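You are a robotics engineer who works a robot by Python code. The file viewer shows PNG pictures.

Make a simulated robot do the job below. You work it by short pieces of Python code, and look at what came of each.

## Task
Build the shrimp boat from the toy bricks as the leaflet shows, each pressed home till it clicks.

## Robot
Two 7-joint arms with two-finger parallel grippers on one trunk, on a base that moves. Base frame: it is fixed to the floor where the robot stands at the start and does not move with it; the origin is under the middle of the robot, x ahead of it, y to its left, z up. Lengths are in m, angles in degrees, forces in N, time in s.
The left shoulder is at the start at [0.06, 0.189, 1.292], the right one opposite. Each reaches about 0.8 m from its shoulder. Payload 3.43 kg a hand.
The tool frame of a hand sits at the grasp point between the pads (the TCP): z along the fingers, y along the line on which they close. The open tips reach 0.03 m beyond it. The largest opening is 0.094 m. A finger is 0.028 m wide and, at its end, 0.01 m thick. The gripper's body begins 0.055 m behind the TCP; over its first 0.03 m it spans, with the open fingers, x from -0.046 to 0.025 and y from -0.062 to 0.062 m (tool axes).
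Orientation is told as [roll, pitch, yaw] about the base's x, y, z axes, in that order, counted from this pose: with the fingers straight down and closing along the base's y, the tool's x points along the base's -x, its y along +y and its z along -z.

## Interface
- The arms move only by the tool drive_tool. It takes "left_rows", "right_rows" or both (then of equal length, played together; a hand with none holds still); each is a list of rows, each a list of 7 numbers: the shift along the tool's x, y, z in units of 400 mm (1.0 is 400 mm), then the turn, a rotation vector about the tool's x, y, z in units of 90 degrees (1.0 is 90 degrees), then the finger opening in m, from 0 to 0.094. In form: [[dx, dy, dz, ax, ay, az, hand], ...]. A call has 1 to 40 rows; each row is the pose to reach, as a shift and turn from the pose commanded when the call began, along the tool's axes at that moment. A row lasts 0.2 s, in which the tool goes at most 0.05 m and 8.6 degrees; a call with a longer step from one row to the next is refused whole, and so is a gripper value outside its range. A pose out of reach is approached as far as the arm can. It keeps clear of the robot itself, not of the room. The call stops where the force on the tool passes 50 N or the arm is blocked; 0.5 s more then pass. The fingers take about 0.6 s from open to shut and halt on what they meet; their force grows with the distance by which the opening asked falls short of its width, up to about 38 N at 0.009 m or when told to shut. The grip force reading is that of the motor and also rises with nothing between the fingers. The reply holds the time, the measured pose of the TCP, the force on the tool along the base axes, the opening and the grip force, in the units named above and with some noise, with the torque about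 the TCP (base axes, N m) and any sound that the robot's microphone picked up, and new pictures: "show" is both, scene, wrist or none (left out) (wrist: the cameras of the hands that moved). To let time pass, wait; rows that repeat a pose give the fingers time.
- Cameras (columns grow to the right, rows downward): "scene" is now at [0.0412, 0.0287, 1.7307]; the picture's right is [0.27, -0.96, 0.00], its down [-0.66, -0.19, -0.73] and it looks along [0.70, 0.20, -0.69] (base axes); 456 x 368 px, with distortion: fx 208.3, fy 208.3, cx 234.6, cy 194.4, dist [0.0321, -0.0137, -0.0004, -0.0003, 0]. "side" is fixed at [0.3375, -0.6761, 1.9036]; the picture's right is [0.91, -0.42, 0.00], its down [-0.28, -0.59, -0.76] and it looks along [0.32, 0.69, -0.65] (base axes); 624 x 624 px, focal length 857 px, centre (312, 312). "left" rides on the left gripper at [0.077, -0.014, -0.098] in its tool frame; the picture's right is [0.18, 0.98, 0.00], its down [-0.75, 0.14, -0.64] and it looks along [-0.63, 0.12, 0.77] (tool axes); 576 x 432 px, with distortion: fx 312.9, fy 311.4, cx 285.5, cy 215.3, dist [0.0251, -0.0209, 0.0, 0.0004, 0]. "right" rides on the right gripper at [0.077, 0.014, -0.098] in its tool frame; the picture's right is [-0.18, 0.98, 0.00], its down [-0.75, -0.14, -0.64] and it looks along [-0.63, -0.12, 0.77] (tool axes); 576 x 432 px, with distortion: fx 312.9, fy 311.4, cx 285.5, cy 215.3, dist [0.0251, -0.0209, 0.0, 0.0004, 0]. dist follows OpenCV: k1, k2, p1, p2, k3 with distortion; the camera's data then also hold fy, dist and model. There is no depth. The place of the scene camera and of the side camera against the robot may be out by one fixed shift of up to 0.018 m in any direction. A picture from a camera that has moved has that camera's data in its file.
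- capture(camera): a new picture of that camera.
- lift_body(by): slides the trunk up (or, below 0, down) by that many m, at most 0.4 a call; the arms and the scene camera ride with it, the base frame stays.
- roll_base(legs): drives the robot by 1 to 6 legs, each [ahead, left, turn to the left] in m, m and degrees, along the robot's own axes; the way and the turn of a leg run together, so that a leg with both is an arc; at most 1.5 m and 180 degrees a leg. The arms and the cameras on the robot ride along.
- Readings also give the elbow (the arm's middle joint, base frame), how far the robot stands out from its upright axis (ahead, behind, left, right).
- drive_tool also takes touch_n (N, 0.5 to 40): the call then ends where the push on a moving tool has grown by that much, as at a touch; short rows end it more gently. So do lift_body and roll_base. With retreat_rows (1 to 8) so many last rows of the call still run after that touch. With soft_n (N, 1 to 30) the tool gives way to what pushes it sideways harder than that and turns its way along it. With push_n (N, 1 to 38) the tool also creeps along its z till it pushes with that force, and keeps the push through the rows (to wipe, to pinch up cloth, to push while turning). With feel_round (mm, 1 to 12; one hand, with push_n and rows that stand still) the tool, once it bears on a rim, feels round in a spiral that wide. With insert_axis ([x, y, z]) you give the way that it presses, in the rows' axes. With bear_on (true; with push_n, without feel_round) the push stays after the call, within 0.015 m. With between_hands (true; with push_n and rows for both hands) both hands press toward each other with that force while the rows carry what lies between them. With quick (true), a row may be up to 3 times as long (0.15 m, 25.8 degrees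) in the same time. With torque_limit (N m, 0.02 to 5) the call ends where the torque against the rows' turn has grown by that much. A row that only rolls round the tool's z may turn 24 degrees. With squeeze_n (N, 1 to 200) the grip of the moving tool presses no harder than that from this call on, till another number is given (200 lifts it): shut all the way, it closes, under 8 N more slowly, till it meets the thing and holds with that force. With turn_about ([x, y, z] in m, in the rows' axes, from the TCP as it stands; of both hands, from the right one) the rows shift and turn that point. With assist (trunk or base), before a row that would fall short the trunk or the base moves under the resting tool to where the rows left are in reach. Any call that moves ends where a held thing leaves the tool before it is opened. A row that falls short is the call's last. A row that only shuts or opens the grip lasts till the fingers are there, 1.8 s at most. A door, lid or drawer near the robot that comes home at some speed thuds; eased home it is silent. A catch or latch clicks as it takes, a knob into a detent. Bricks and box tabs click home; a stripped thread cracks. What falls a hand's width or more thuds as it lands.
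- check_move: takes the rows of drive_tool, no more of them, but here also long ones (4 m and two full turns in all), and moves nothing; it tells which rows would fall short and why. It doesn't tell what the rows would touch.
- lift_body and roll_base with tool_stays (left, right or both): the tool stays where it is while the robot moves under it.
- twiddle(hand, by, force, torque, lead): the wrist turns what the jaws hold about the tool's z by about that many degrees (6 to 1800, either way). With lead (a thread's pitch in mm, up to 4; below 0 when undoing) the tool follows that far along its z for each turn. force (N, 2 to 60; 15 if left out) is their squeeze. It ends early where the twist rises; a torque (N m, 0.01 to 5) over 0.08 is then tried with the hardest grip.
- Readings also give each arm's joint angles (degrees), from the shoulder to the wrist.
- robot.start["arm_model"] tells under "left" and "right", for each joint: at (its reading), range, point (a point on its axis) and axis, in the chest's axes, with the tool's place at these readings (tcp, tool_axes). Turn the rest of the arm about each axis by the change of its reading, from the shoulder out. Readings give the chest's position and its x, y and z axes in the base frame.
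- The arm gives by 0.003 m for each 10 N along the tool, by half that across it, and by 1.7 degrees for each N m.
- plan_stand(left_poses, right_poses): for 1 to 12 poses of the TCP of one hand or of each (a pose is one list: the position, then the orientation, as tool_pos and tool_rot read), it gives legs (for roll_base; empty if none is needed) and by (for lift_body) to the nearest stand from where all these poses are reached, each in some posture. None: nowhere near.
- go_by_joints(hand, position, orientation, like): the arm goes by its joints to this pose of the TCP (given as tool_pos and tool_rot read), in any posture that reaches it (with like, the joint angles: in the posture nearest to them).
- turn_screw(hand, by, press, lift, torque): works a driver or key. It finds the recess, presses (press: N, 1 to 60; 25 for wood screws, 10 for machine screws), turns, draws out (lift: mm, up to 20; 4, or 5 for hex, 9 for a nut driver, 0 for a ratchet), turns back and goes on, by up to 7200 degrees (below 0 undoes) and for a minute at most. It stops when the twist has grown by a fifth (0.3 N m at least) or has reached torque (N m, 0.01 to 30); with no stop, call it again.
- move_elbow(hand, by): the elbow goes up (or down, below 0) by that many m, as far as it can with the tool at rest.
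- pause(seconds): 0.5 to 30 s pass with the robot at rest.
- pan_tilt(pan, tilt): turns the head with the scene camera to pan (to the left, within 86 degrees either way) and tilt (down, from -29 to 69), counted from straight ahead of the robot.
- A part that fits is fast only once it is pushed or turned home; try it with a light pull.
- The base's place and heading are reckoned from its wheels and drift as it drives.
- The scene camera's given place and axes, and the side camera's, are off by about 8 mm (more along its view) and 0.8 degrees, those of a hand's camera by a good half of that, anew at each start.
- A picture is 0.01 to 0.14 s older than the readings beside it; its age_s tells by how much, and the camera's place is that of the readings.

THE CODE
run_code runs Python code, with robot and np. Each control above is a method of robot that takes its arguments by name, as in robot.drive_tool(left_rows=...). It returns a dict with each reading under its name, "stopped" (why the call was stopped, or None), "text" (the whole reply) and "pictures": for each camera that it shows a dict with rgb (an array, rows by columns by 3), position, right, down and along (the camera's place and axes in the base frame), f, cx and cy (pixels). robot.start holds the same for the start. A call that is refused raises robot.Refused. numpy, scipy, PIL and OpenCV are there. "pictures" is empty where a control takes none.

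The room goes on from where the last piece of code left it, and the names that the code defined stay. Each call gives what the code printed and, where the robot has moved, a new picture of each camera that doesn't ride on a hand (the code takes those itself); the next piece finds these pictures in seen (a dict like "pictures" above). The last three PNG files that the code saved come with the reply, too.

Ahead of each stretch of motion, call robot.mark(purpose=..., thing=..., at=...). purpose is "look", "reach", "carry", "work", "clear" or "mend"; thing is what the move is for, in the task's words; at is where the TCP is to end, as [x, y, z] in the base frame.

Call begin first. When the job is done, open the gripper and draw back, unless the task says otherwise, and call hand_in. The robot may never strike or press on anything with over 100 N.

Request:
begin()

```text
The code runs in /workdir/runs/start0.
time: 0.0
left_tool_pos: [0.3835, 0.2518, 1.2099]
left_tool_rot: [0.0, 0.0, -0.1]
left_contact_force: [0.6, -1.2, 0.5]
left_torque: [0.02, -0.03, 0.01]
left_finger_gap: 0.0939
left_finger_force: 0.1
left_joint angles: [11.3, 8.2, 13.6, 113.8, 0.0, 44.3, -11.3]
left_elbow: [0.1705, 0.213, 1.5841]
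right_tool_pos: [0.3398, -0.0861, 1.264]
right_tool_rot: [0.0, 0.1, 0.1]
right_contact_force: [0.2, -0.7, 0.4]
right_torque: [0.02, 0.0, 0.04]
right_finger_gap: 0.094
right_finger_force: 0.1
right_joint angles: [-20.2, 1.7, 5.7, 119.5, 0.0, 53.1, 20.2]
right_elbow: [0.1167, -0.1694, 1.6012]
trunk travel left (down, up): [-0.864, 0.126]
robot x, y, heading: [-0.0006, -0.0004, -0.1]
stands out: [0.431, 0.23, 0.315, 0.272]
chest position: [0.0012, 0.0007, 1.2916]
chest axes: [[1.0, 0.0, -0.001], [0.0, 1.0, -0.0004], [0.001, 0.0004, 1.0]]
head pan, tilt: [15.7, 43.3]
at 0 s; pictures: scene, side
```

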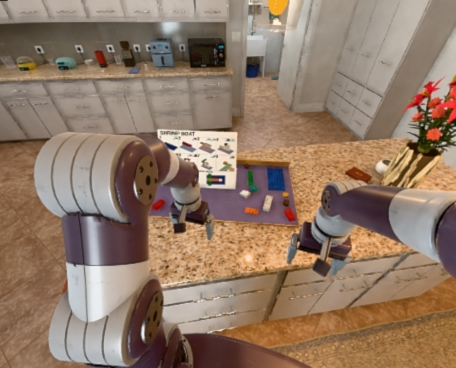

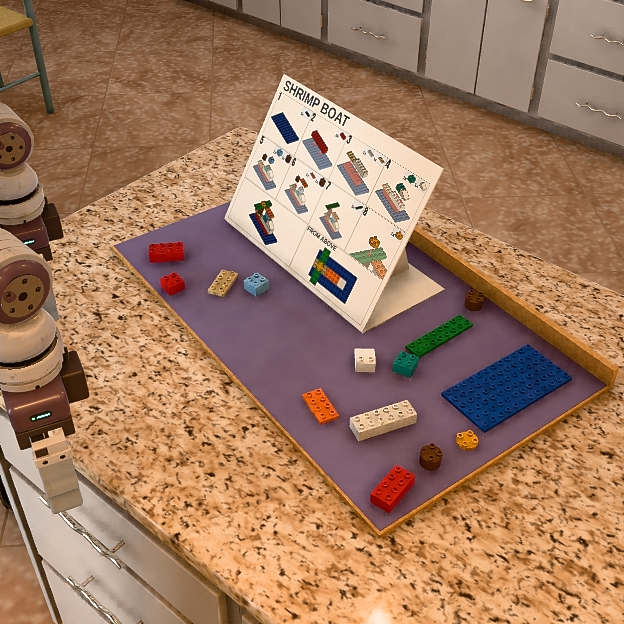

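```python
import cv2, os, json
from PIL import Image
print(robot.start.keys())
print(robot.start['arm_model'])
P={}
for c in ['scene','side','left','right']:
    r=robot.capture(camera=c)
    P[c]=r['pictures'][c]
    print({k:v for k,v in P[c].items() if k!='rgb'})
Image.fromarray(P['left']['rgb']).resize((1152,864),Image.LANCZOS).save('l.png')
Image.fromarray(P['right']['rgb']).resize((1152,864),Image.LANCZOS).save('r.png')
Image.fromarray(P['side']['rgb'][60:340,210:460]).resize((1250,1400),Image.LANCZOS).save('s.png')
```

```text
dict_keys(['stopped', 'text', 'time', 'left_tool_pos', 'left_tool_rot', 'left_contact_force', 'left_torque', 'left_finger_gap', 'left_finger_force', 'left_joint angles', 'left_elbow', 'right_tool_pos', 'right_tool_rot', 'right_contact_force', 'right_torque', 'right_finger_gap', 'right_finger_force', 'right_joint angles', 'right_elbow', 'trunk travel left (down, up)', 'robot x, y, heading', 'stands out', 'chest position', 'chest axes', 'head pan, tilt', 'pictures', 'arm_model'])
{'left': {'at': [11.29, 8.2, 13.64, 113.82, 0.03, 44.31, -11.32], 'range': [[-129.0, 129.0], [-18.0, 155.0], [-26.0, 95.0], [2.0, 147.0], [-164.0, 164.0], [-115.0, 55.0], [-172.0, 172.0]], 'point': [[0.0589, 0.1884, -0.0995], [0.0588, 0.1883, 0.0005], [0.0808, 0.1927, 0.1577], [0.1702, 0.2105, 0.2923], [0.2538, 0.2272, 0.2547], [0.38, 0.2524, 0.1233], [0.3801, 0.2524, 0.0533]], 'axis': [[-0.001, -0.0004, 1.0], [-0.1957, 0.9807, 0.0002], [-0.1957, 0.9807, 0.0002], [-0.1957, 0.9807, 0.0002], [-0.6861, -0.1371, 0.7145], [-0.1961, 0.9806, -0.0002], [-0.0016, -0.0001, 1.0]], 'slides': [False, False, False, False, False, False, False], 'tcp': [0.3804, 0.2524, -0.0817], 'tool_axes': [[-1.0, 0.0002, -0.0016], [0.0002, 1.0, 0.0001], [0.0016, 0.0001, -1.0]]}, 'right': {'at': [-20.22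, 1.69, 5.69, 119.52, 0.0, 53.09, 20.22], 'range': [[-129.0, 129.0], [-18.0, 155.0], [-26.0, 95.0], [2.0, 147.0], [-164.0, 164.0], [-115.0, 55.0], [-172.0, 172.0]], 'point': [[0.0589, -0.1893, -0.0996], [0.0588, -0.1893, 0.0004], [0.063, -0.1878, 0.1591], [0.1143, -0.1689, 0.3121], [0.1988, -0.1378, 0.288], [0.3369, -0.0869, 0.1777], [0.337, -0.0869, 0.1077]], 'axis': [[0.001, 0.0004, -1.0], [-0.3457, 0.9384, 0.0], [-0.3457, 0.9384, 0.0], [-0.3457, 0.9384, 0.0], [0.7509, 0.2766, -0.5997], [-0.3457, 0.9384, 0.0], [0.0009, 0.0003, -1.0]], 'slides': [False, False, False, False, False, False, False], 'tcp': [0.3371, -0.0868, -0.0273], 'tool_axes': [[-1.0, 0.0, -0.0009], [0.0, 1.0, 0.0003], [0.0009, 0.0003, -1.0]]}}
{'position': array([0.0412, 0.0287, 1.7307]), 'right': array([ 2.710e-01, -9.626e-01,  1.000e-04]), 'down': array([-0.6609, -0.1862, -0.727 ]), 'along': array([ 0.6998,  0.197 , -0.6866]), 'f': 208.3, 'cx': 234.6, 'cy': 194.4, 'fy': 208.3, 'dist': array([ 0.0321, -0.0137, -0.0004, -0.0003,  0.    ]), 'model': 'radial', 'age_s': 0.022}
{'position': array([ 0.3375, -0.6761,  1.9036]), 'right': array([ 0.907 , -0.4211,  0.    ]), 'down': array([-0.2755, -0.5934, -0.7563]), 'along': array([ 0.3185,  0.686 , -0.6542]), 'f': 857.2, 'cx': 312.0, 'cy': 312.0, 'age_s': 0.044}
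{'position': array([0.3057, 0.2395, 1.3065]), 'right': array([-1.836e-01,  9.830e-01, -9.000e-04]), 'down': array([0.7538, 0.1414, 0.6417]), 'along': array([ 0.6309,  0.1172, -0.767 ]), 'f': 312.9, 'cx': 285.5, 'cy': 215.3, 'fy': 311.4, 'dist': array([ 0.0251, -0.0209,  0.    ,  0.0004,  0.    ]), 'model': 'radial', 'age_s': 0.042}
{'position': array([ 0.2613, -0.0725,  1.3619]), 'right': array([ 1.827e-01,  9.832e-01, -6.000e-04]), 'down': array([ 0.7538, -0.1397,  0.642 ]), 'along': array([ 0.6312, -0.1177, -0.7667]), 'f': 312.9, 'cx': 285.5, 'cy': 215.3, 'fy': 311.4, 'dist': array([ 0.0251, -0.0209,  0.    ,  0.0004,  0.    ]), 'model': 'radial', 'age_s': 0.043}
at 0 s; pictures: l.png, r.png, s.png
```

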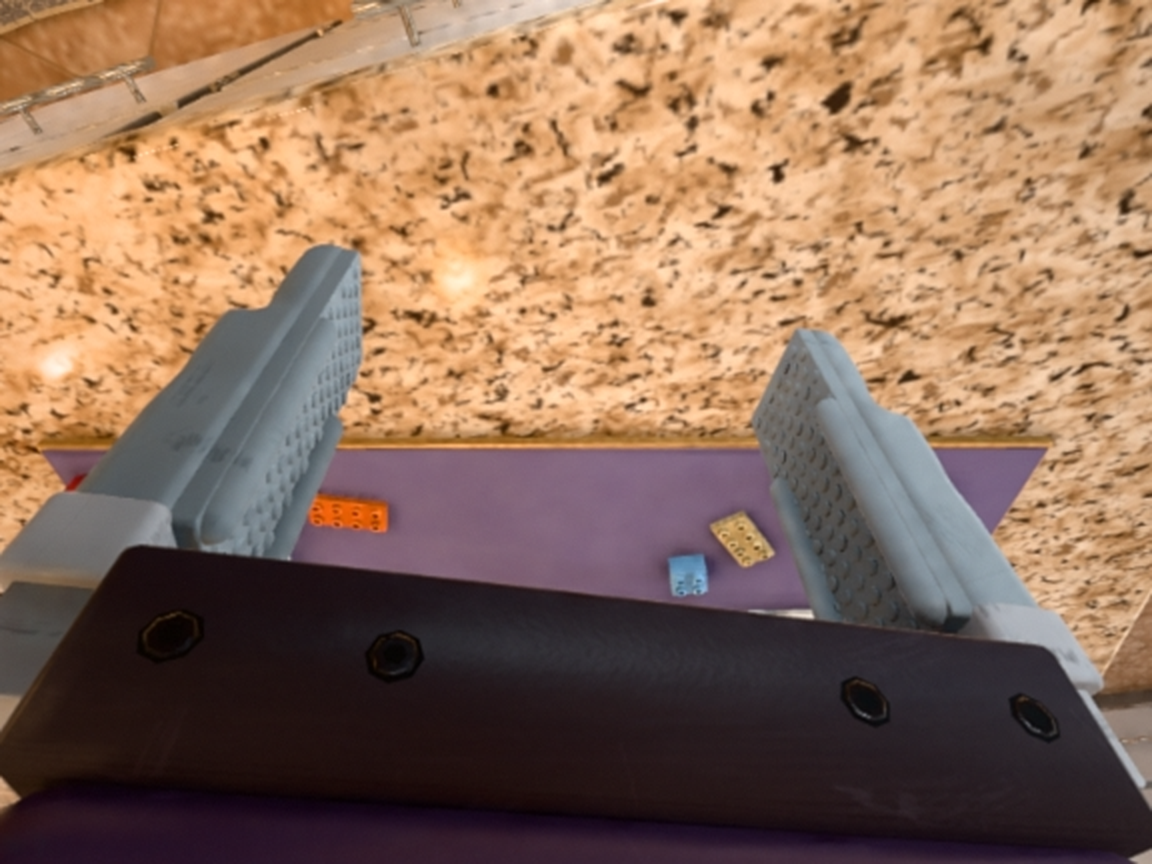

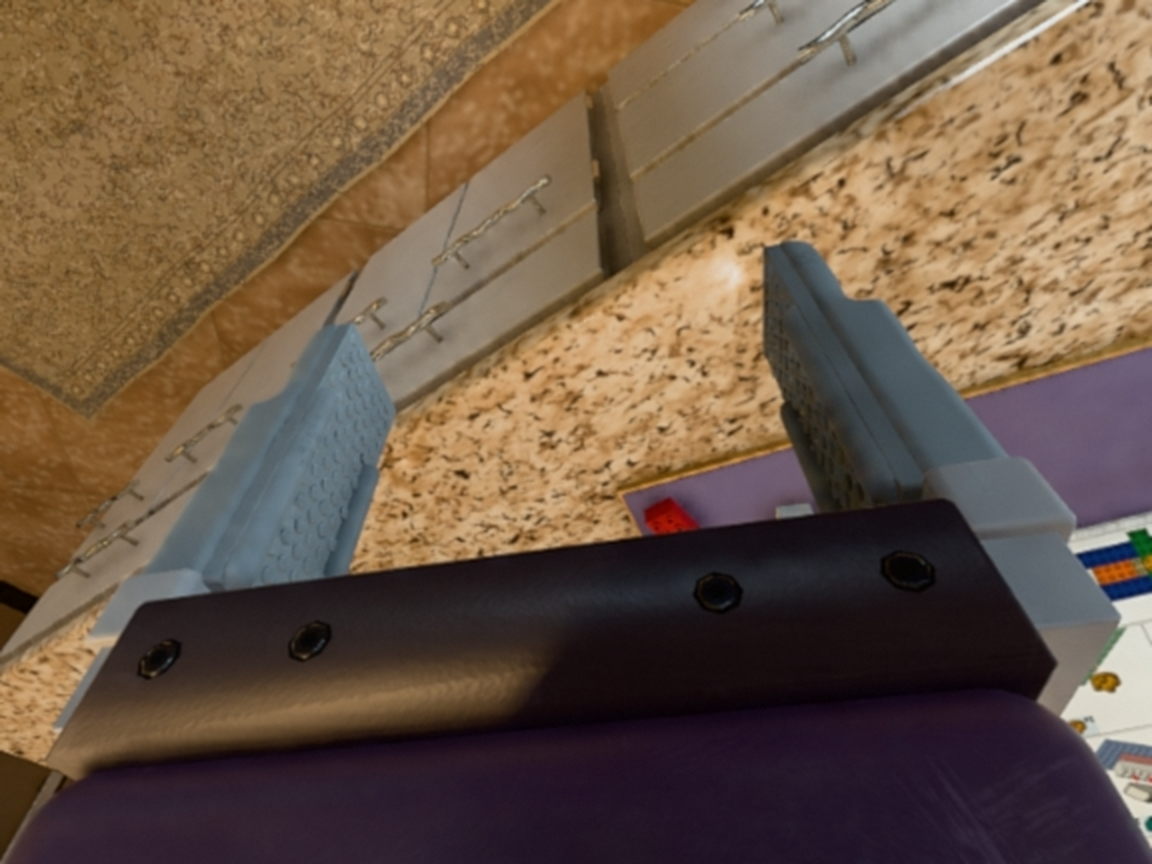

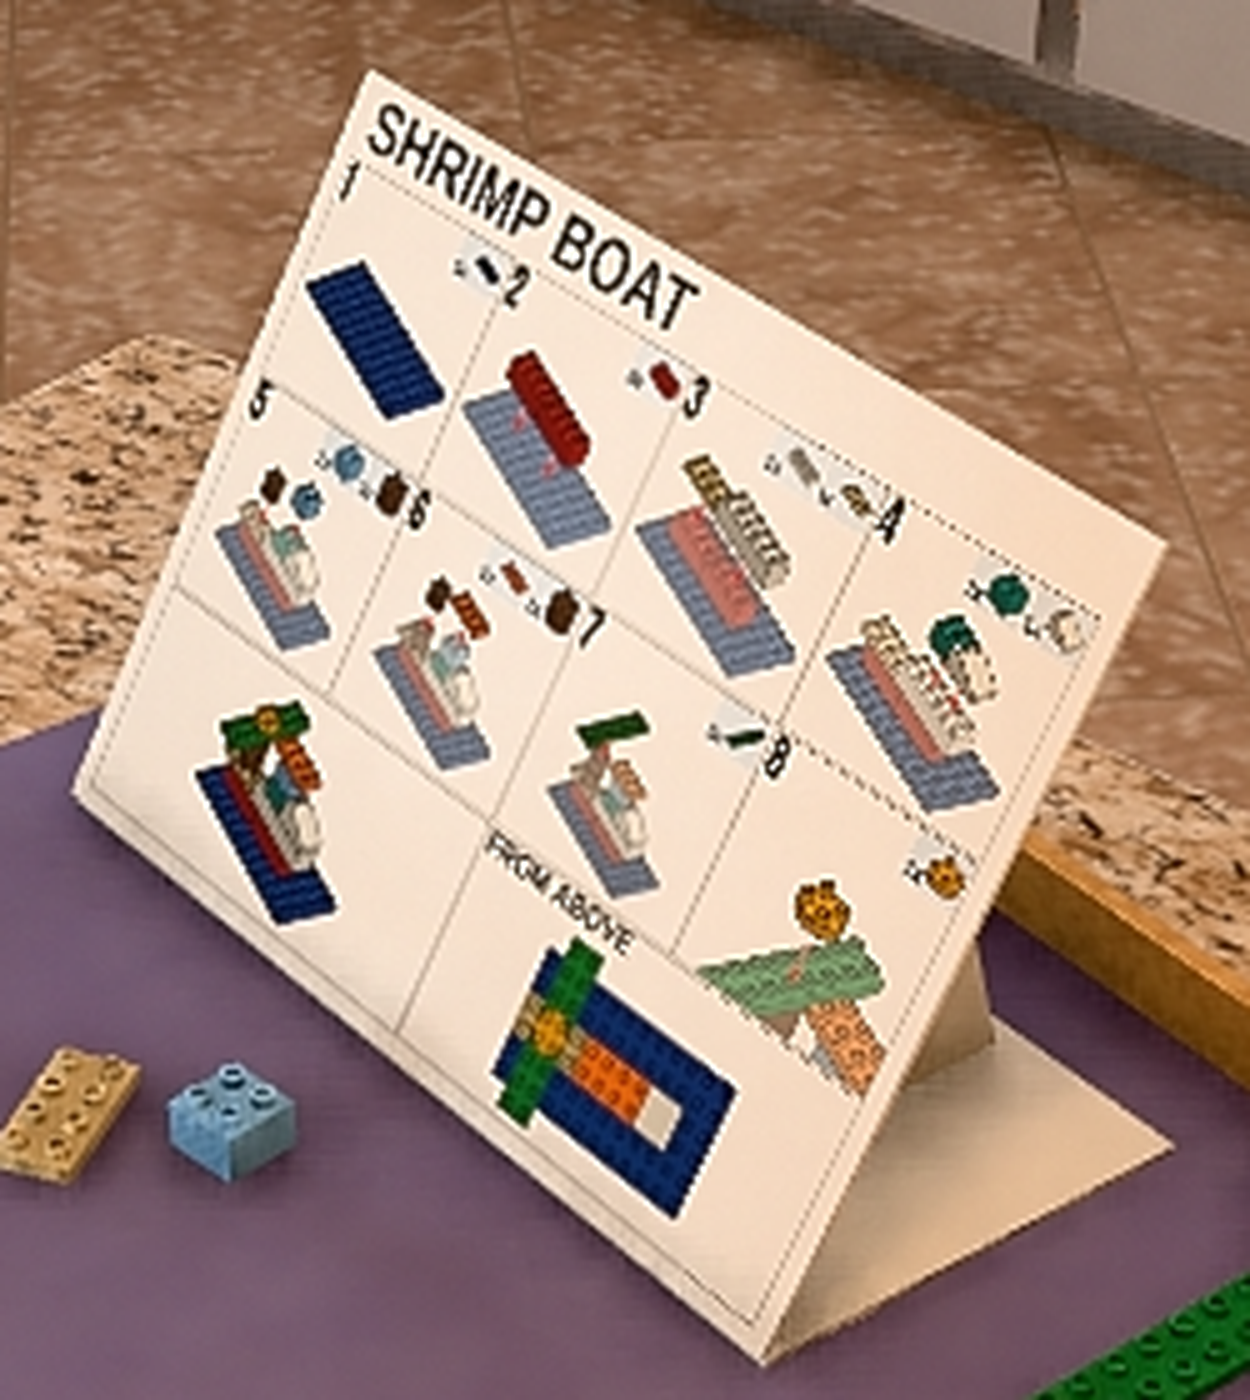

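```python
from scipy.spatial.transform import Rotation as Rot
from scipy.optimize import least_squares
def avgcap(c,n=8):
    ims=[];p=None
    for i in range(n):
        p=robot.capture(camera=c)['pictures'][c]
        ims.append(p['rgb'].astype(np.float32))
    q=dict(p); q['rgb']=np.clip(np.mean(ims,0)+.5,0,255).astype(np.uint8); q['std']=np.std(ims,0).mean()
    return q
def Kof(p):
    return np.array([[p['f'],0,p['cx']],[0,p.get('fy',p['f']),p['cy']],[0,0,1.]]), np.array(p.get('dist',np.zeros(5)),float)
def Rof(p):
    R=np.array([p['right'],p['down'],p['along']],float).T
    u,s,vt=np.linalg.svd(R); return u@vt
def ray(p,uv):
    K,d=Kof(p); uv=np.array(uv,float).reshape(-1,1,2)
    n=cv2.undistortPoints(uv,K,d).reshape(-1,2)
    v=np.c_[n,np.ones(len(n))]@Rof(p).T
    return v/np.linalg.norm(v,axis=1,keepdims=True)
def proj(p,X):
    K,d=Kof(p); X=np.array(X,float).reshape(-1,3)
    Xc=(X-p['position'])@Rof(p)
    return cv2.projectPoints(Xc,np.zeros(3),np.zeros(3),K,d)[0].reshape(-1,2)
def onz(p,uv,z):
    v=ray(p,uv); t=(z-p['position'][2])/v[:,2]
    return p['position']+v*t[:,None]
def tri(obs):
    A=np.zeros((3,3));b=np.zeros(3)
    for p,uv in obs:
        v=ray(p,uv)[0];M=np.eye(3)-np.outer(v,v);A+=M;b+=M@p['position']
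    X=np.linalg.solve(A,b)
    return X,[np.round(proj(p,X)[0]-uv,1) for p,uv in obs]
def crop(p,x0,y0,x1,y1,s,name,grid=0):
    im=p['rgb'] if isinstance(p,dict) else p
    o=cv2.resize(im[y0:y1,x0:x1],None,fx=s,fy=s,interpolation=cv2.INTER_CUBIC)
    if grid:
        for x in range((x0//grid+1)*grid,x1,grid):
            X=int((x-x0+.5)*s); cv2.line(o,(X,0),(X,10),(255,255,0),1); cv2.putText(o,str(x),(X-12,22),0,.4,(255,255,0),1)
        for y in range((y0//grid+1)*grid,y1,grid):
            Y=int((y-y0+.5)*s); cv2.line(o,(0,Y),(10,Y),(255,255,0),1); cv2.putText(o,str(y),(12,Y+4),0,.4,(255,255,0),1)
    Image.fromarray(o).save(name)
np.set_printoptions(precision=4,suppress=True)
S0=avgcap('side',10); C0=avgcap('scene',10); L0=avgcap('left',4); R0=avgcap('right',4)
print(S0['std'],C0['std'])
crop(S0,290,270,624,550,4,'a.png',20)
crop(S0,100,190,300,330,6,'b.png',20)
crop(C0,140,115,310,235,8,'c.png',10)
```

```text
0.7001397 0.71118206
at 0 s; pictures: a.png, b.png, c.png
```

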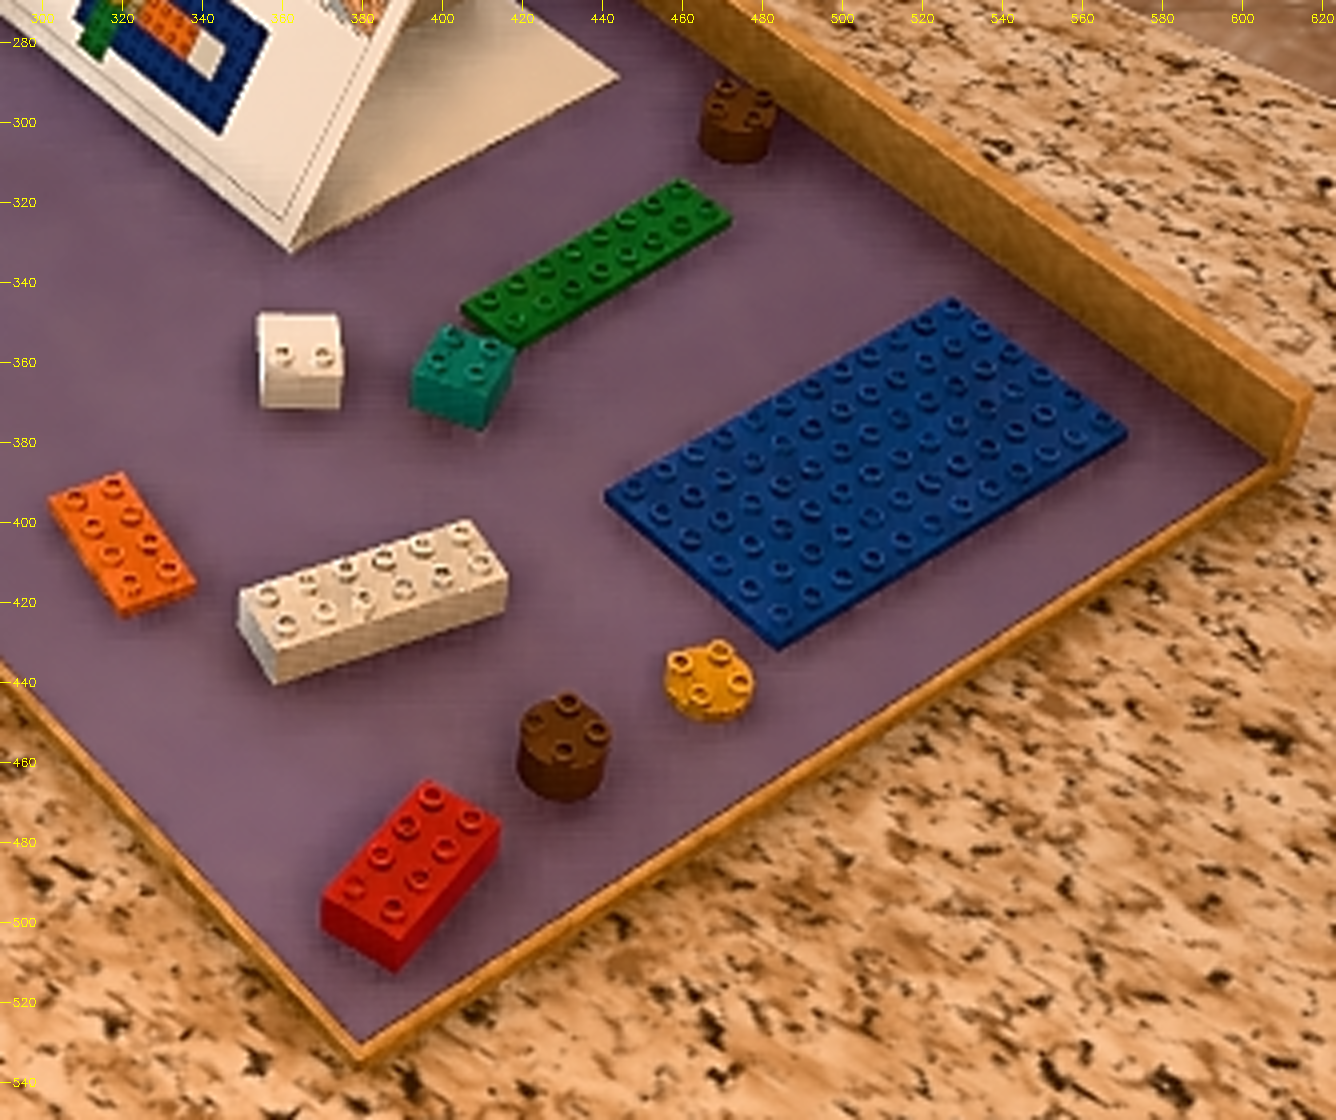

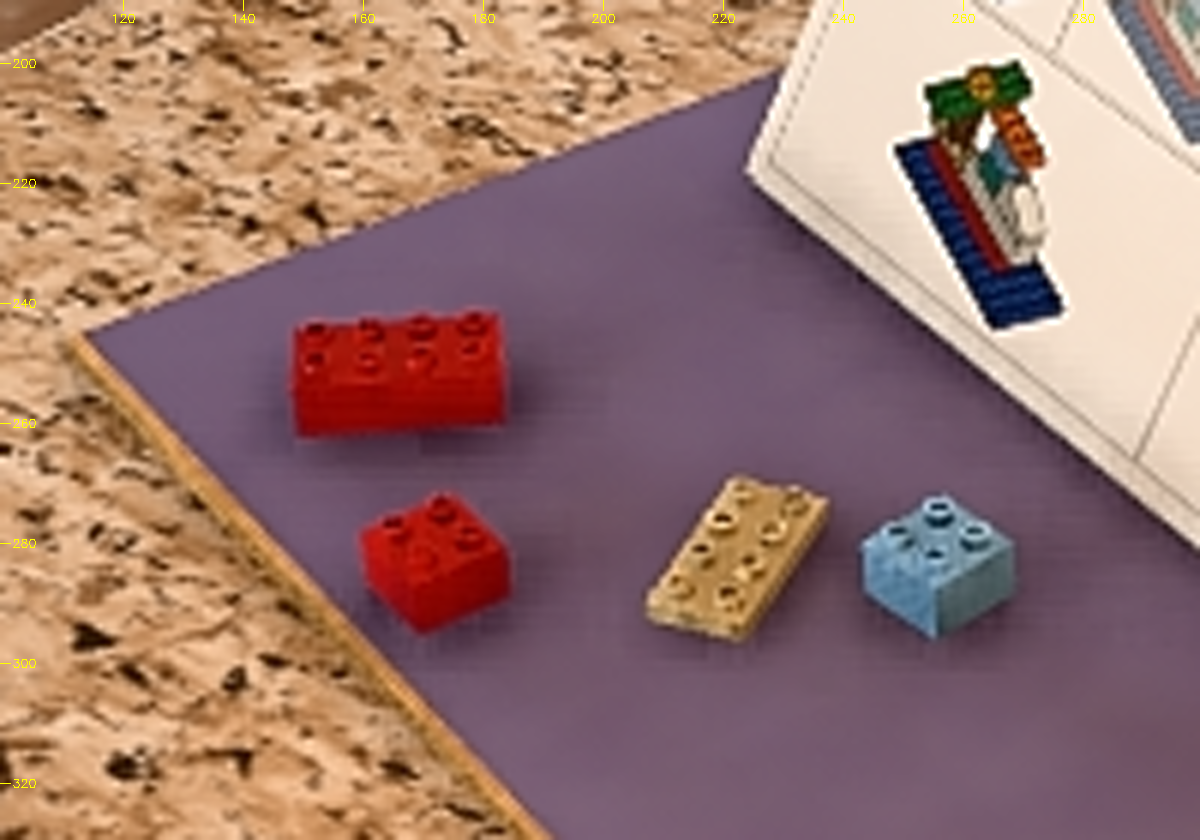

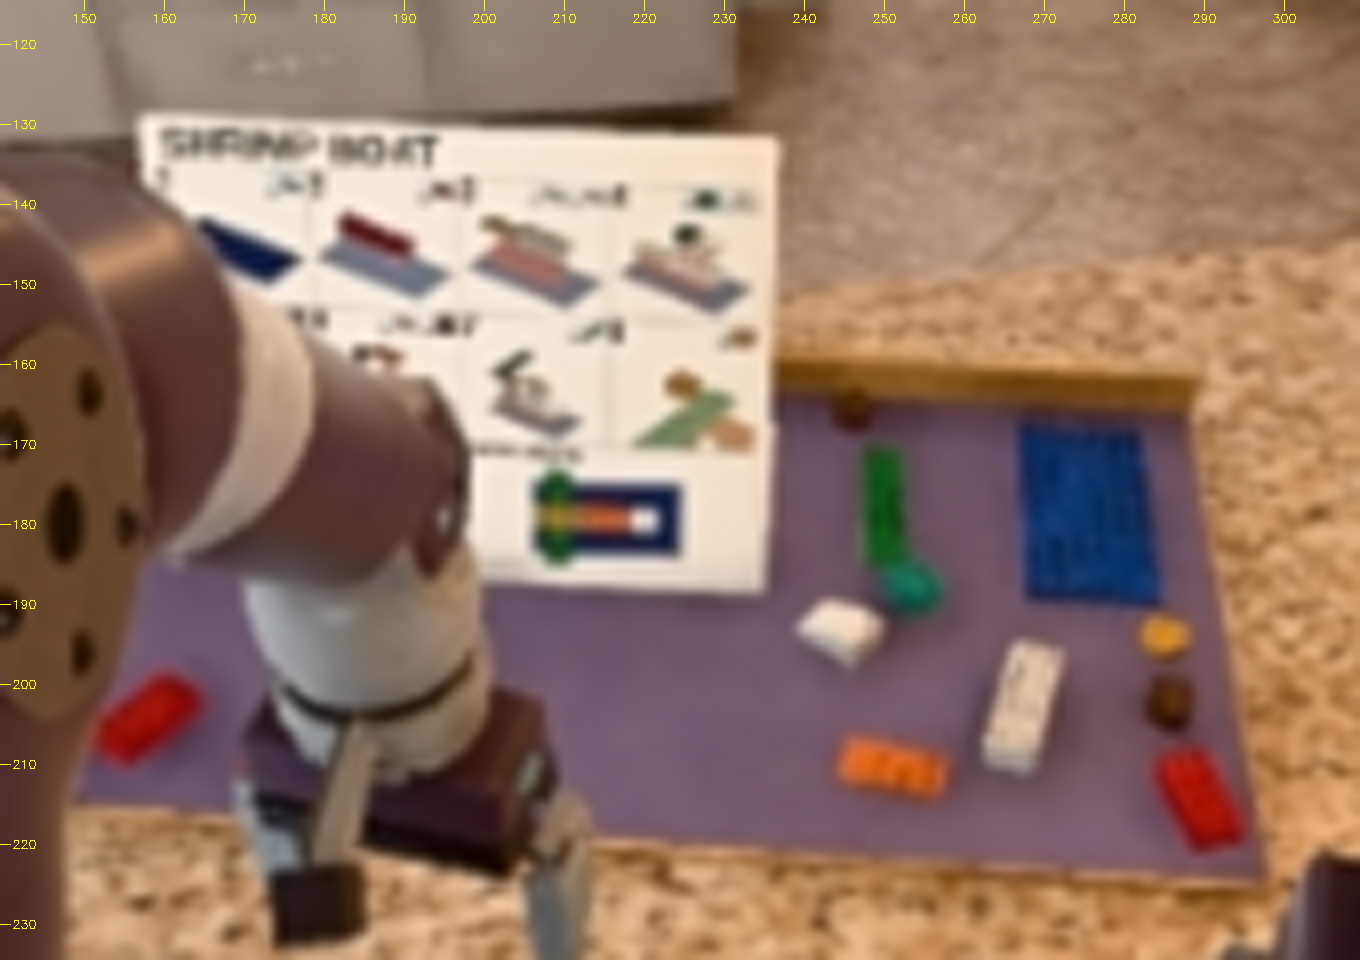

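```python
A=lambda x,y:(290+x/4-.5,270+y/4-.5)
B=lambda x,y:(100+x/6-.5,190+y/6-.5)
C=lambda x,y:(140+x/8-.5,115+y/8-.5)
Sx=lambda x,y:(210+x/5-.5,60+y/5-.5)
H=lambda x,y:(x/2-.5,y/2-.5)
print('NR',tri([(S0,A(360,1043)),(C0,C(1265,880)),(R0,H(622,495)),(L0,H(42,450))]))
print('NR hands',tri([(R0,H(622,495)),(L0,H(42,450))]))
print('NL',tri([(S0,B(82,335)),(L0,H(1048,448))]))
print('orange',tri([(S0,A(122,540)),(C0,C(893,765)),(L0,H(346,515))]))
print('lblue',tri([(S0,B(938,545)),(L0,H(689,582))]))
print('tan',tri([(S0,B(738,550)),(L0,H(742,540))]))
print('leaf TL',tri([(S0,Sx(369,68)),(C0,C(139,114))]))
print('leaf TR',tri([(S0,Sx(1168,542)),(C0,C(779,138))]))
print('leaf BR',tri([(S0,Sx(764,1365)),(C0,C(765,592))]))
for n,a,c in [('bNL',A(604,494),C(1027,598)),('bNR',A(778,642),C(1160,601)),('bFR',A(1129,428),C(1140,430)),('bFL',A(950,296),C(1019,425))]:
    print(n,tri([(S0,a),(C0,c)]))
src=np.float32([Sx(369,68),Sx(1168,542),Sx(764,1365),Sx(72,795)])
Hm=cv2.getPerspectiveTransform(src,np.float32([[0,0],[1400,0],[1400,1100],[0,1100]]))
Image.fromarray(cv2.warpPerspective(S0['rgb'],Hm,(1400,1100),flags=cv2.INTER_CUBIC)).save('a.png')
```

```text
NR (array([ 0.7045, -0.1011,  0.9422]), [array([ 0.7, -4.1]), array([1.9, 3.8]), array([2.5, 3.7]), array([3.6, 2.7])])
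NR hands (array([ 0.6978, -0.1046,  0.9409]), [array([0.2, 1. ]), array([ 0.2, -1.3])])
NL (array([0.5426, 0.6384, 0.9598]), [array([-0. ,  0.3]), array([0.3, 0.3])])
orange (array([0.7273, 0.1301, 0.9542]), [array([ 1.3, -5.2]), array([1.3, 2.9]), array([2.3, 3.8])])
lblue (array([0.7412, 0.4268, 0.9641]), [array([-0. ,  0.2]), array([0.1, 0.2])])
tan (array([0.6907, 0.4605, 0.9534]), [array([-0.1,  0.8]), array([0.4, 0.7])])
leaf TL (array([0.9141, 0.6886, 1.2192]), [array([ 0.4, -7.8]), array([1.1, 2.6])])
leaf TR (array([1.0097, 0.2856, 1.2145]), [array([ 1.4, -7.8]), array([0.6, 2.3])])
leaf BR (array([0.8662, 0.2543, 0.9516]), [array([ 2.3, -7.1]), array([0.6, 2.2])])
bNL (array([0.911 , 0.0789, 0.9512]), [array([ 2.4, -7. ]), array([0.6, 2. ])])
bNR (array([ 0.9322, -0.0105,  0.9498]), [array([ 2.9, -8.3]), array([0.7, 2.3])])
bFR (array([1.1186, 0.0243, 0.9542]), [array([ 2.7, -9.1]), array([0.7, 2.3])])
bFL (array([1.0976, 0.1149, 0.9564]), [array([ 2.5, -8.5]), array([0.6, 2.3])])
at 0 s; pictures: a.png
```

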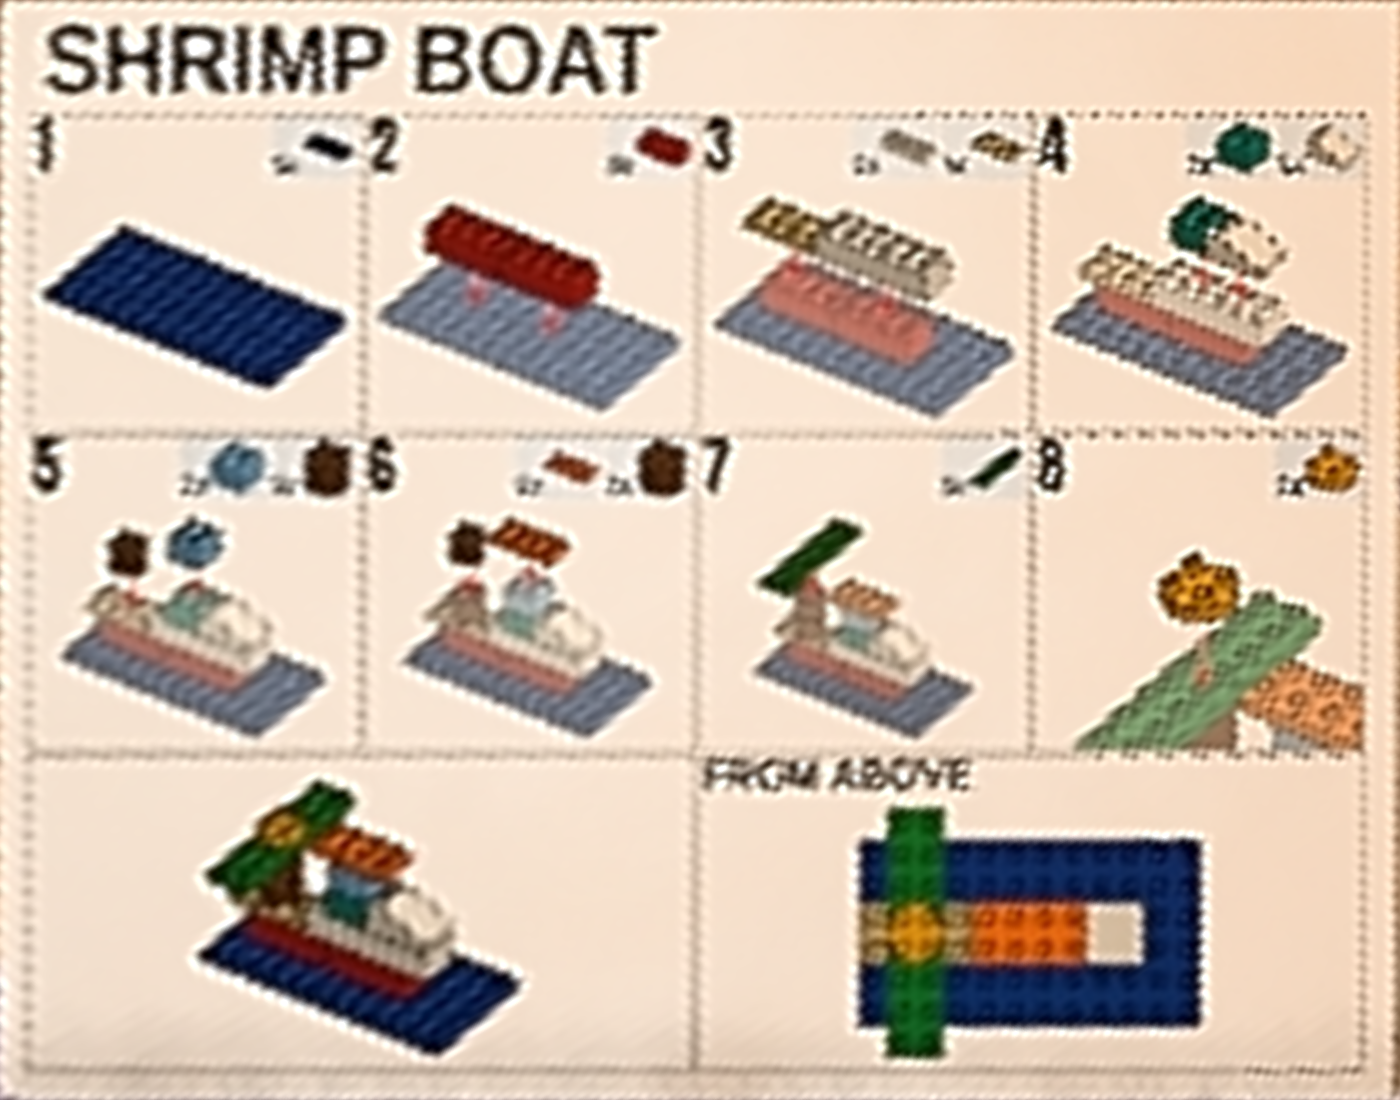

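```python
def topview(p,z,x0,x1,y0,y1,s):
    # image up = +x, image left = +y
    xs=x1-np.arange(int((x1-x0)*s))/s; ys=y1-np.arange(int((y1-y0)*s))/s
    X,Y=np.meshgrid(xs,ys,indexing='ij')
    Pw=np.stack([X,Y,np.full_like(X,z)],-1).reshape(-1,3)
    Xc=(Pw-p['position'])@Rof(p)
    K,d=Kof(p); x=Xc[:,0]/Xc[:,2]; y=Xc[:,1]/Xc[:,2]; r2=x*x+y*y
    k=1+d[0]*r2+d[1]*r2*r2
    u=K[0,0]*(x*k+2*d[2]*x*y+d[3]*(r2+2*x*x))+K[0,2]; v=K[1,1]*(y*k+d[2]*(r2+2*y*y)+2*d[3]*x*y)+K[1,2]
    bad=(Xc[:,2]<=0.01)|(r2>2.5); u[bad]=-9; v[bad]=-9
    return cv2.remap(p['rgb'],u.reshape(X.shape).astype(np.float32),v.reshape(X.shape).astype(np.float32),cv2.INTER_CUBIC)
def gridon(o,x0,x1,y0,y1,s,g):
    o=o.copy()
    for x in np.arange(np.ceil(x0/g)*g,x1,g):
        r=int((x1-x)*s); cv2.line(o,(0,r),(o.shape[1],r),(0,255,255),1); cv2.putText(o,'x%.2f'%x,(2,r-2),0,.4,(255,255,255),1)
    for y in np.arange(np.ceil(y0/g)*g,y1,g):
        c=int((y1-y)*s); cv2.line(o,(c,0),(c,o.shape[0]),(0,255,255),1); cv2.putText(o,'y%.2f'%y,(c+2,12),0,.4,(255,255,255),1)
    return o
for p,n in [(C0,'a.png'),(S0,'b.png')]:
    Image.fromarray(gridon(topview(p,0.94,0,1.8,-1.2,1.2,500),0,1.8,-1.2,1.2,500,.2)).save(n)
crop(C0,0,0,456,368,3,'c.png')
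for X in [[1.06,0.06,1.08,0,0,10],[1.0,0.05,0.99,0,0,10],[1.09,0.25,0.98,0,0,10],[0.75,-0.06,0.98,0,0,10]]:
    print(X,robot.plan_stand(right_poses=[X])['text'])
print(robot.plan_stand(left_poses=[[0.61,0.58,0.98,0,0,0]]))
```

```text
[1.06, 0.06, 1.08, 0, 0, 10] legs: None
by: None
[1.0, 0.05, 0.99, 0, 0, 10] legs: None
by: None
[1.09, 0.25, 0.98, 0, 0, 10] legs: None
by: None
[0.75, -0.06, 0.98, 0, 0, 10] legs: [[0.15, 0.0, 0.0], [0.0, 0.0, 30.0]]
by: 0.0
{'stopped': None, 'text': 'legs: [[0.0, 0.3, 0.0], [0.0, 0.0, -60.0]]\nby: -0.1', 'legs': [[0.0, 0.3, 0.0], [0.0, 0.0, -60.0]], 'by': -0.1, 'pictures': {}}
at 0 s; pictures: scene, side, a.png, b.png, c.png
```

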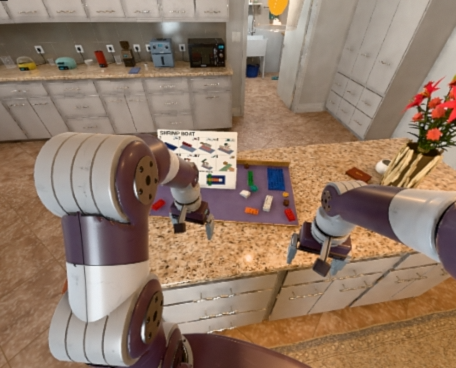

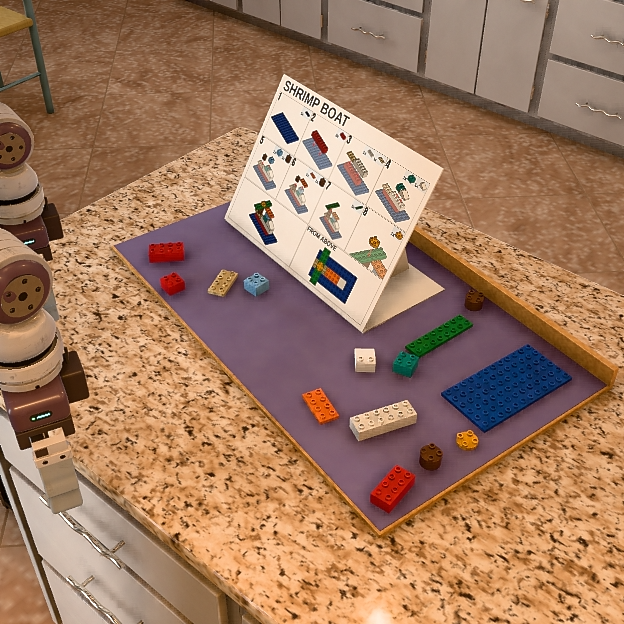

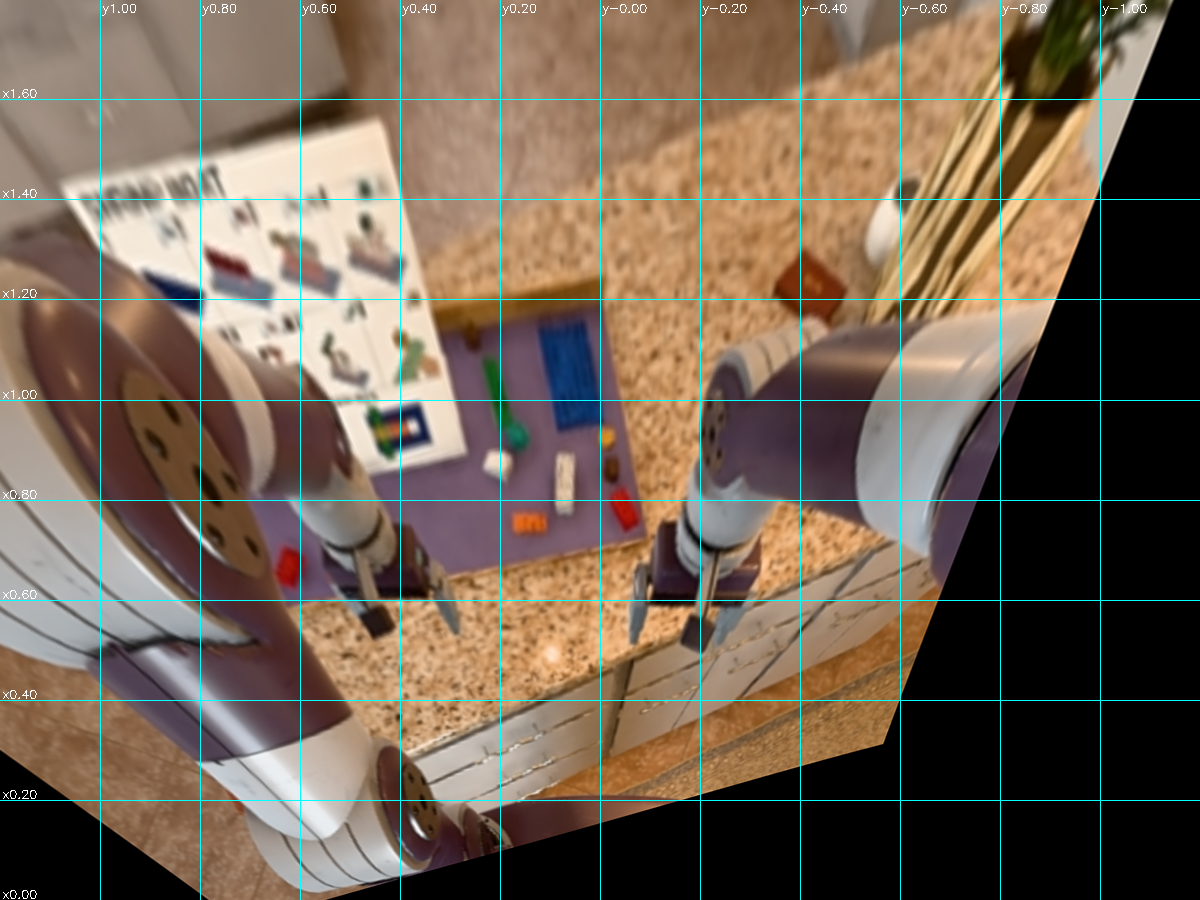

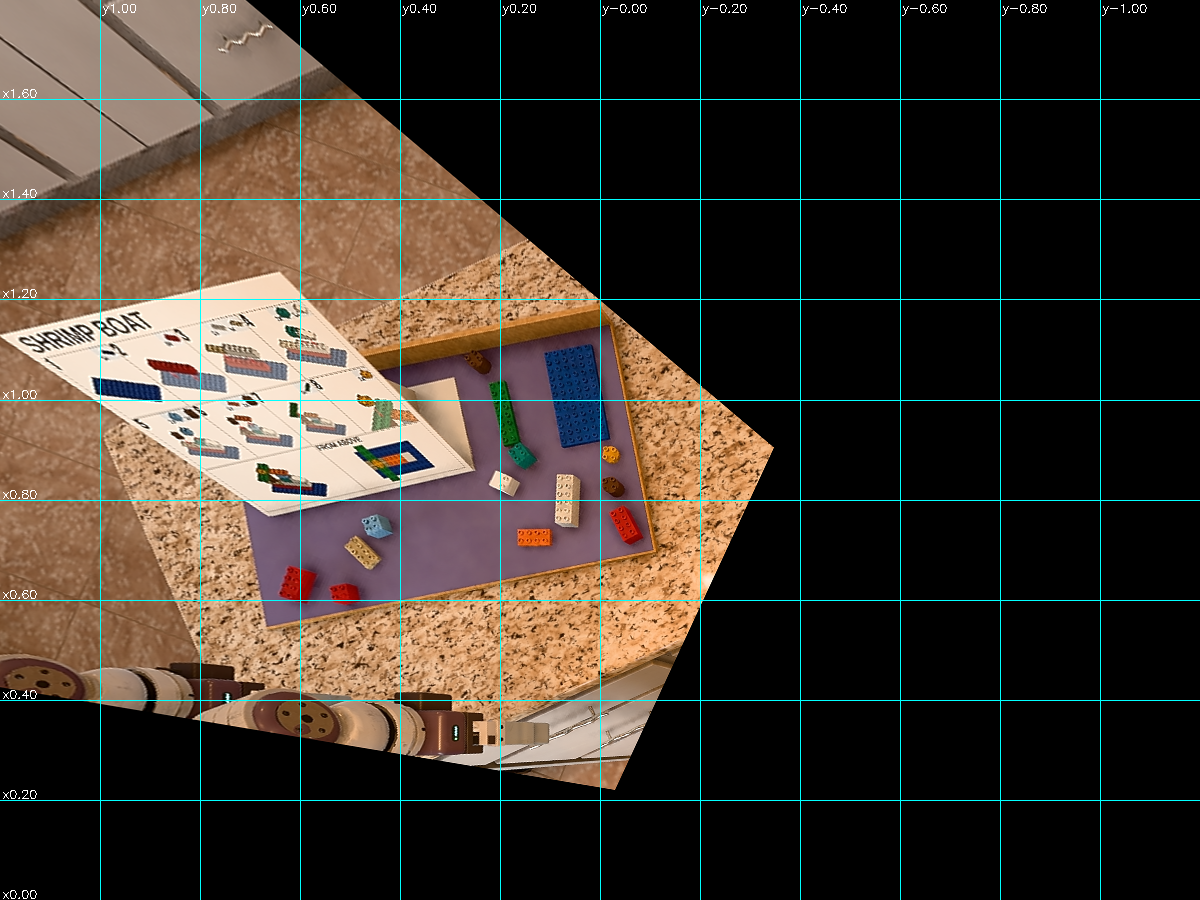

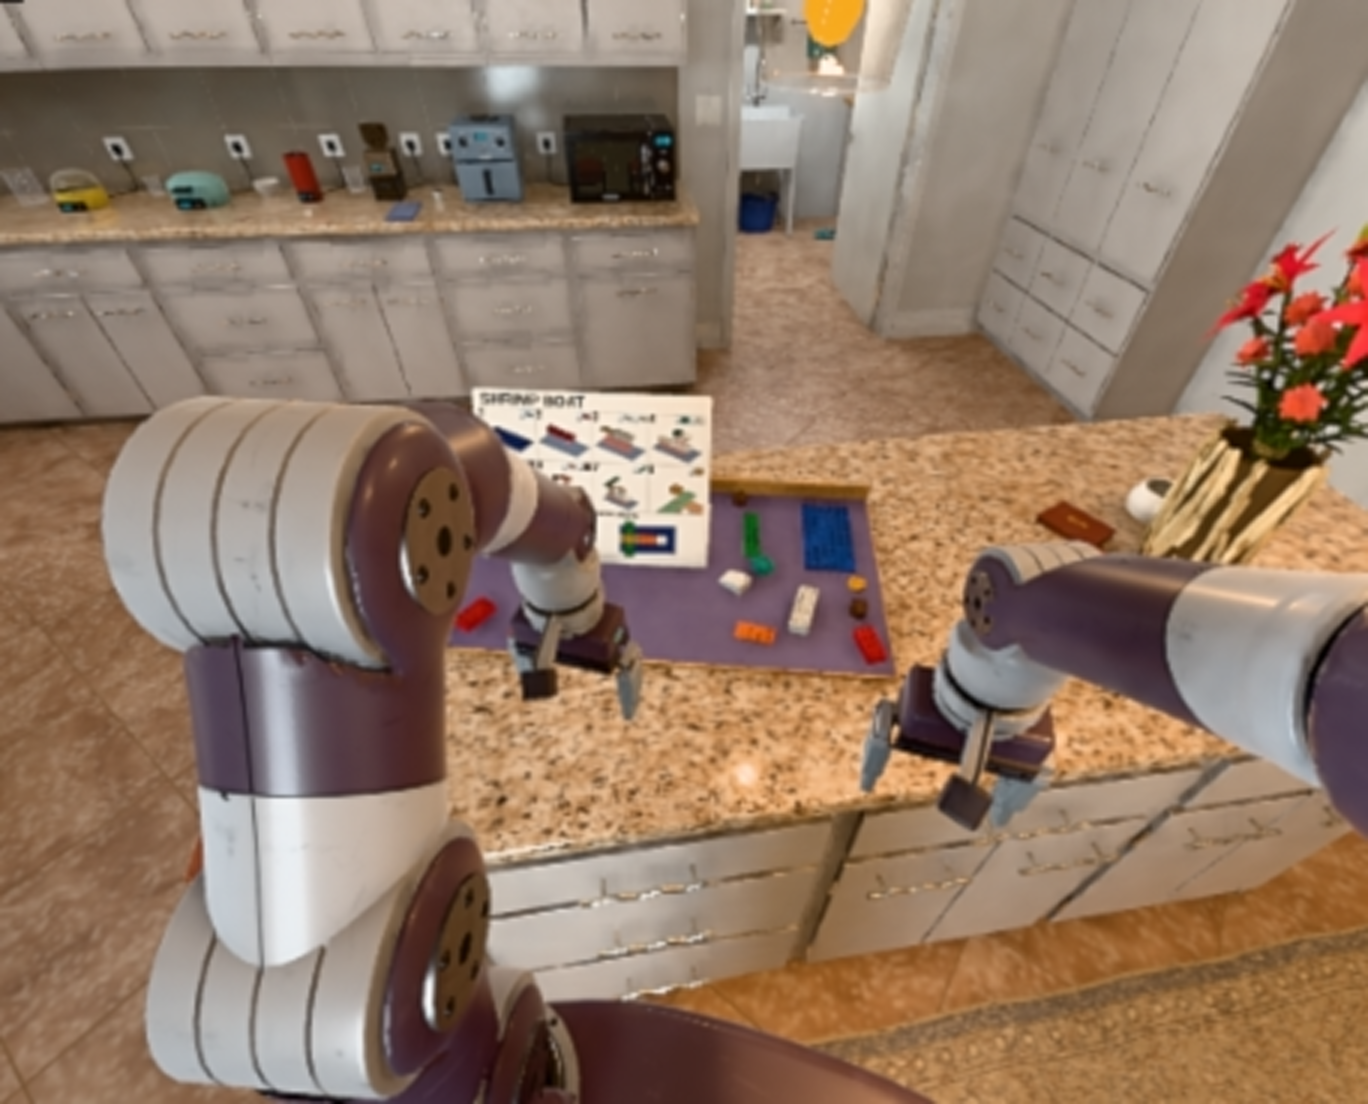

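```python
th=np.radians(23.6); nn=np.array([np.cos(th),np.sin(th)]); tt=np.array([-np.sin(th),np.cos(th)])
def endpose(legs,x=0,y=0,h=0):
    for a,l,t in legs:
        N=50
        for i in range(N):
            hh=np.radians(h+t/N/2); x+=(a*np.cos(hh)-l*np.sin(hh))/N; y+=(a*np.sin(hh)+l*np.cos(hh))/N; h+=t/N
    return np.array([x,y,h])
for hand in ['right','left']:
  for d in [0.30,0.35,0.40,0.44,0.47,0.5,0.53,0.56]:
    p=nn*(0.42+d)+tt*(-0.3)
    r=robot.plan_stand(**{hand+'_poses':[[p[0],p[1],0.98,0,0,20]]})
    if r['legs'] is not None:
        e=endpose(r['legs']); s=1 if hand=='left' else -1; hh=np.radians(e[2])
        sh=e[:2]+np.array([0.06*np.cos(hh)-s*.189*np.sin(hh),0.06*np.sin(hh)+s*.189*np.cos(hh)])
        print(hand,d,r['legs'],r['by'],'edge dist',round(0.42-e[:2]@nn,3),'rel head',e[2]-23.6,'reach',np.linalg.norm(p-sh).round(3))
    else: print(hand,d,None)
# counter edge from hand cameras
for z in [0.92,0.935]:
    e=np.r_[onz(L0,[H(20,172),H(300,97),H(560,17)],z),onz(R0,[H(400,408),H(650,250),H(1030,8)],z)]
    print(z,e[:,:2]@nn,e[:,:2]@tt)
```

```text
right 0.3 [[0.15, 0.0, 0.0], [0.0, 0.0, 30.0]] -0.1 edge dist 0.283 rel head 6.400000000000027 reach 0.505
right 0.35 [[0.225, -0.225, 0.0], [0.0, 0.0, 90.0]] 0.0 edge dist 0.304 rel head 66.39999999999992 reach 0.457
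right 0.4 [[0.225, -0.225, 0.0], [0.0, 0.0, 90.0]] -0.1 edge dist 0.304 rel head 66.39999999999992 reach 0.507
right 0.44 None
right 0.47 None
right 0.5 None
right 0.53 None
right 0.56 None
left 0.3 [[0.225, -0.3, 0.0], [0.0, 0.0, -15.0]] -0.1 edge dist 0.334 rel head -38.600000000000016 reach 0.471
left 0.35 [[0.225, -0.075, 0.0], [0.0, 0.0, -60.0]] 0.0 edge dist 0.244 rel head -83.60000000000005 reach 0.412
left 0.4 [[0.225, -0.075, 0.0], [0.0, 0.0, -60.0]] 0.0 edge dist 0.244 rel head -83.60000000000005 reach 0.461
left 0.44 [[0.3, -0.225, 0.0], [0.0, 0.0, -60.0]] -0.1 edge dist 0.235 rel head -83.60000000000005 reach 0.485
left 0.47 [[0.3, -0.225, 0.0], [0.0, 0.0, -60.0]] -0.1 edge dist 0.235 rel head -83.60000000000005 reach 0.515
left 0.5 [[0.3, -0.225, 0.0], [0.0, 0.0, -60.0]] 0.0 edge dist 0.235 rel head -83.60000000000005 reach 0.545
left 0.53 None
left 0.56 None
0.92 [0.4198 0.421  0.4171 0.4078 0.4034 0.3979] [-0.251  -0.0681  0.0808 -0.4904 -0.2325  0.0249]
0.935 [0.4181 0.4192 0.4155 0.4011 0.3968 0.3916] [-0.2375 -0.0617  0.0815 -0.4796 -0.2304  0.0183]
at 0 s; pictures: scene, side
```

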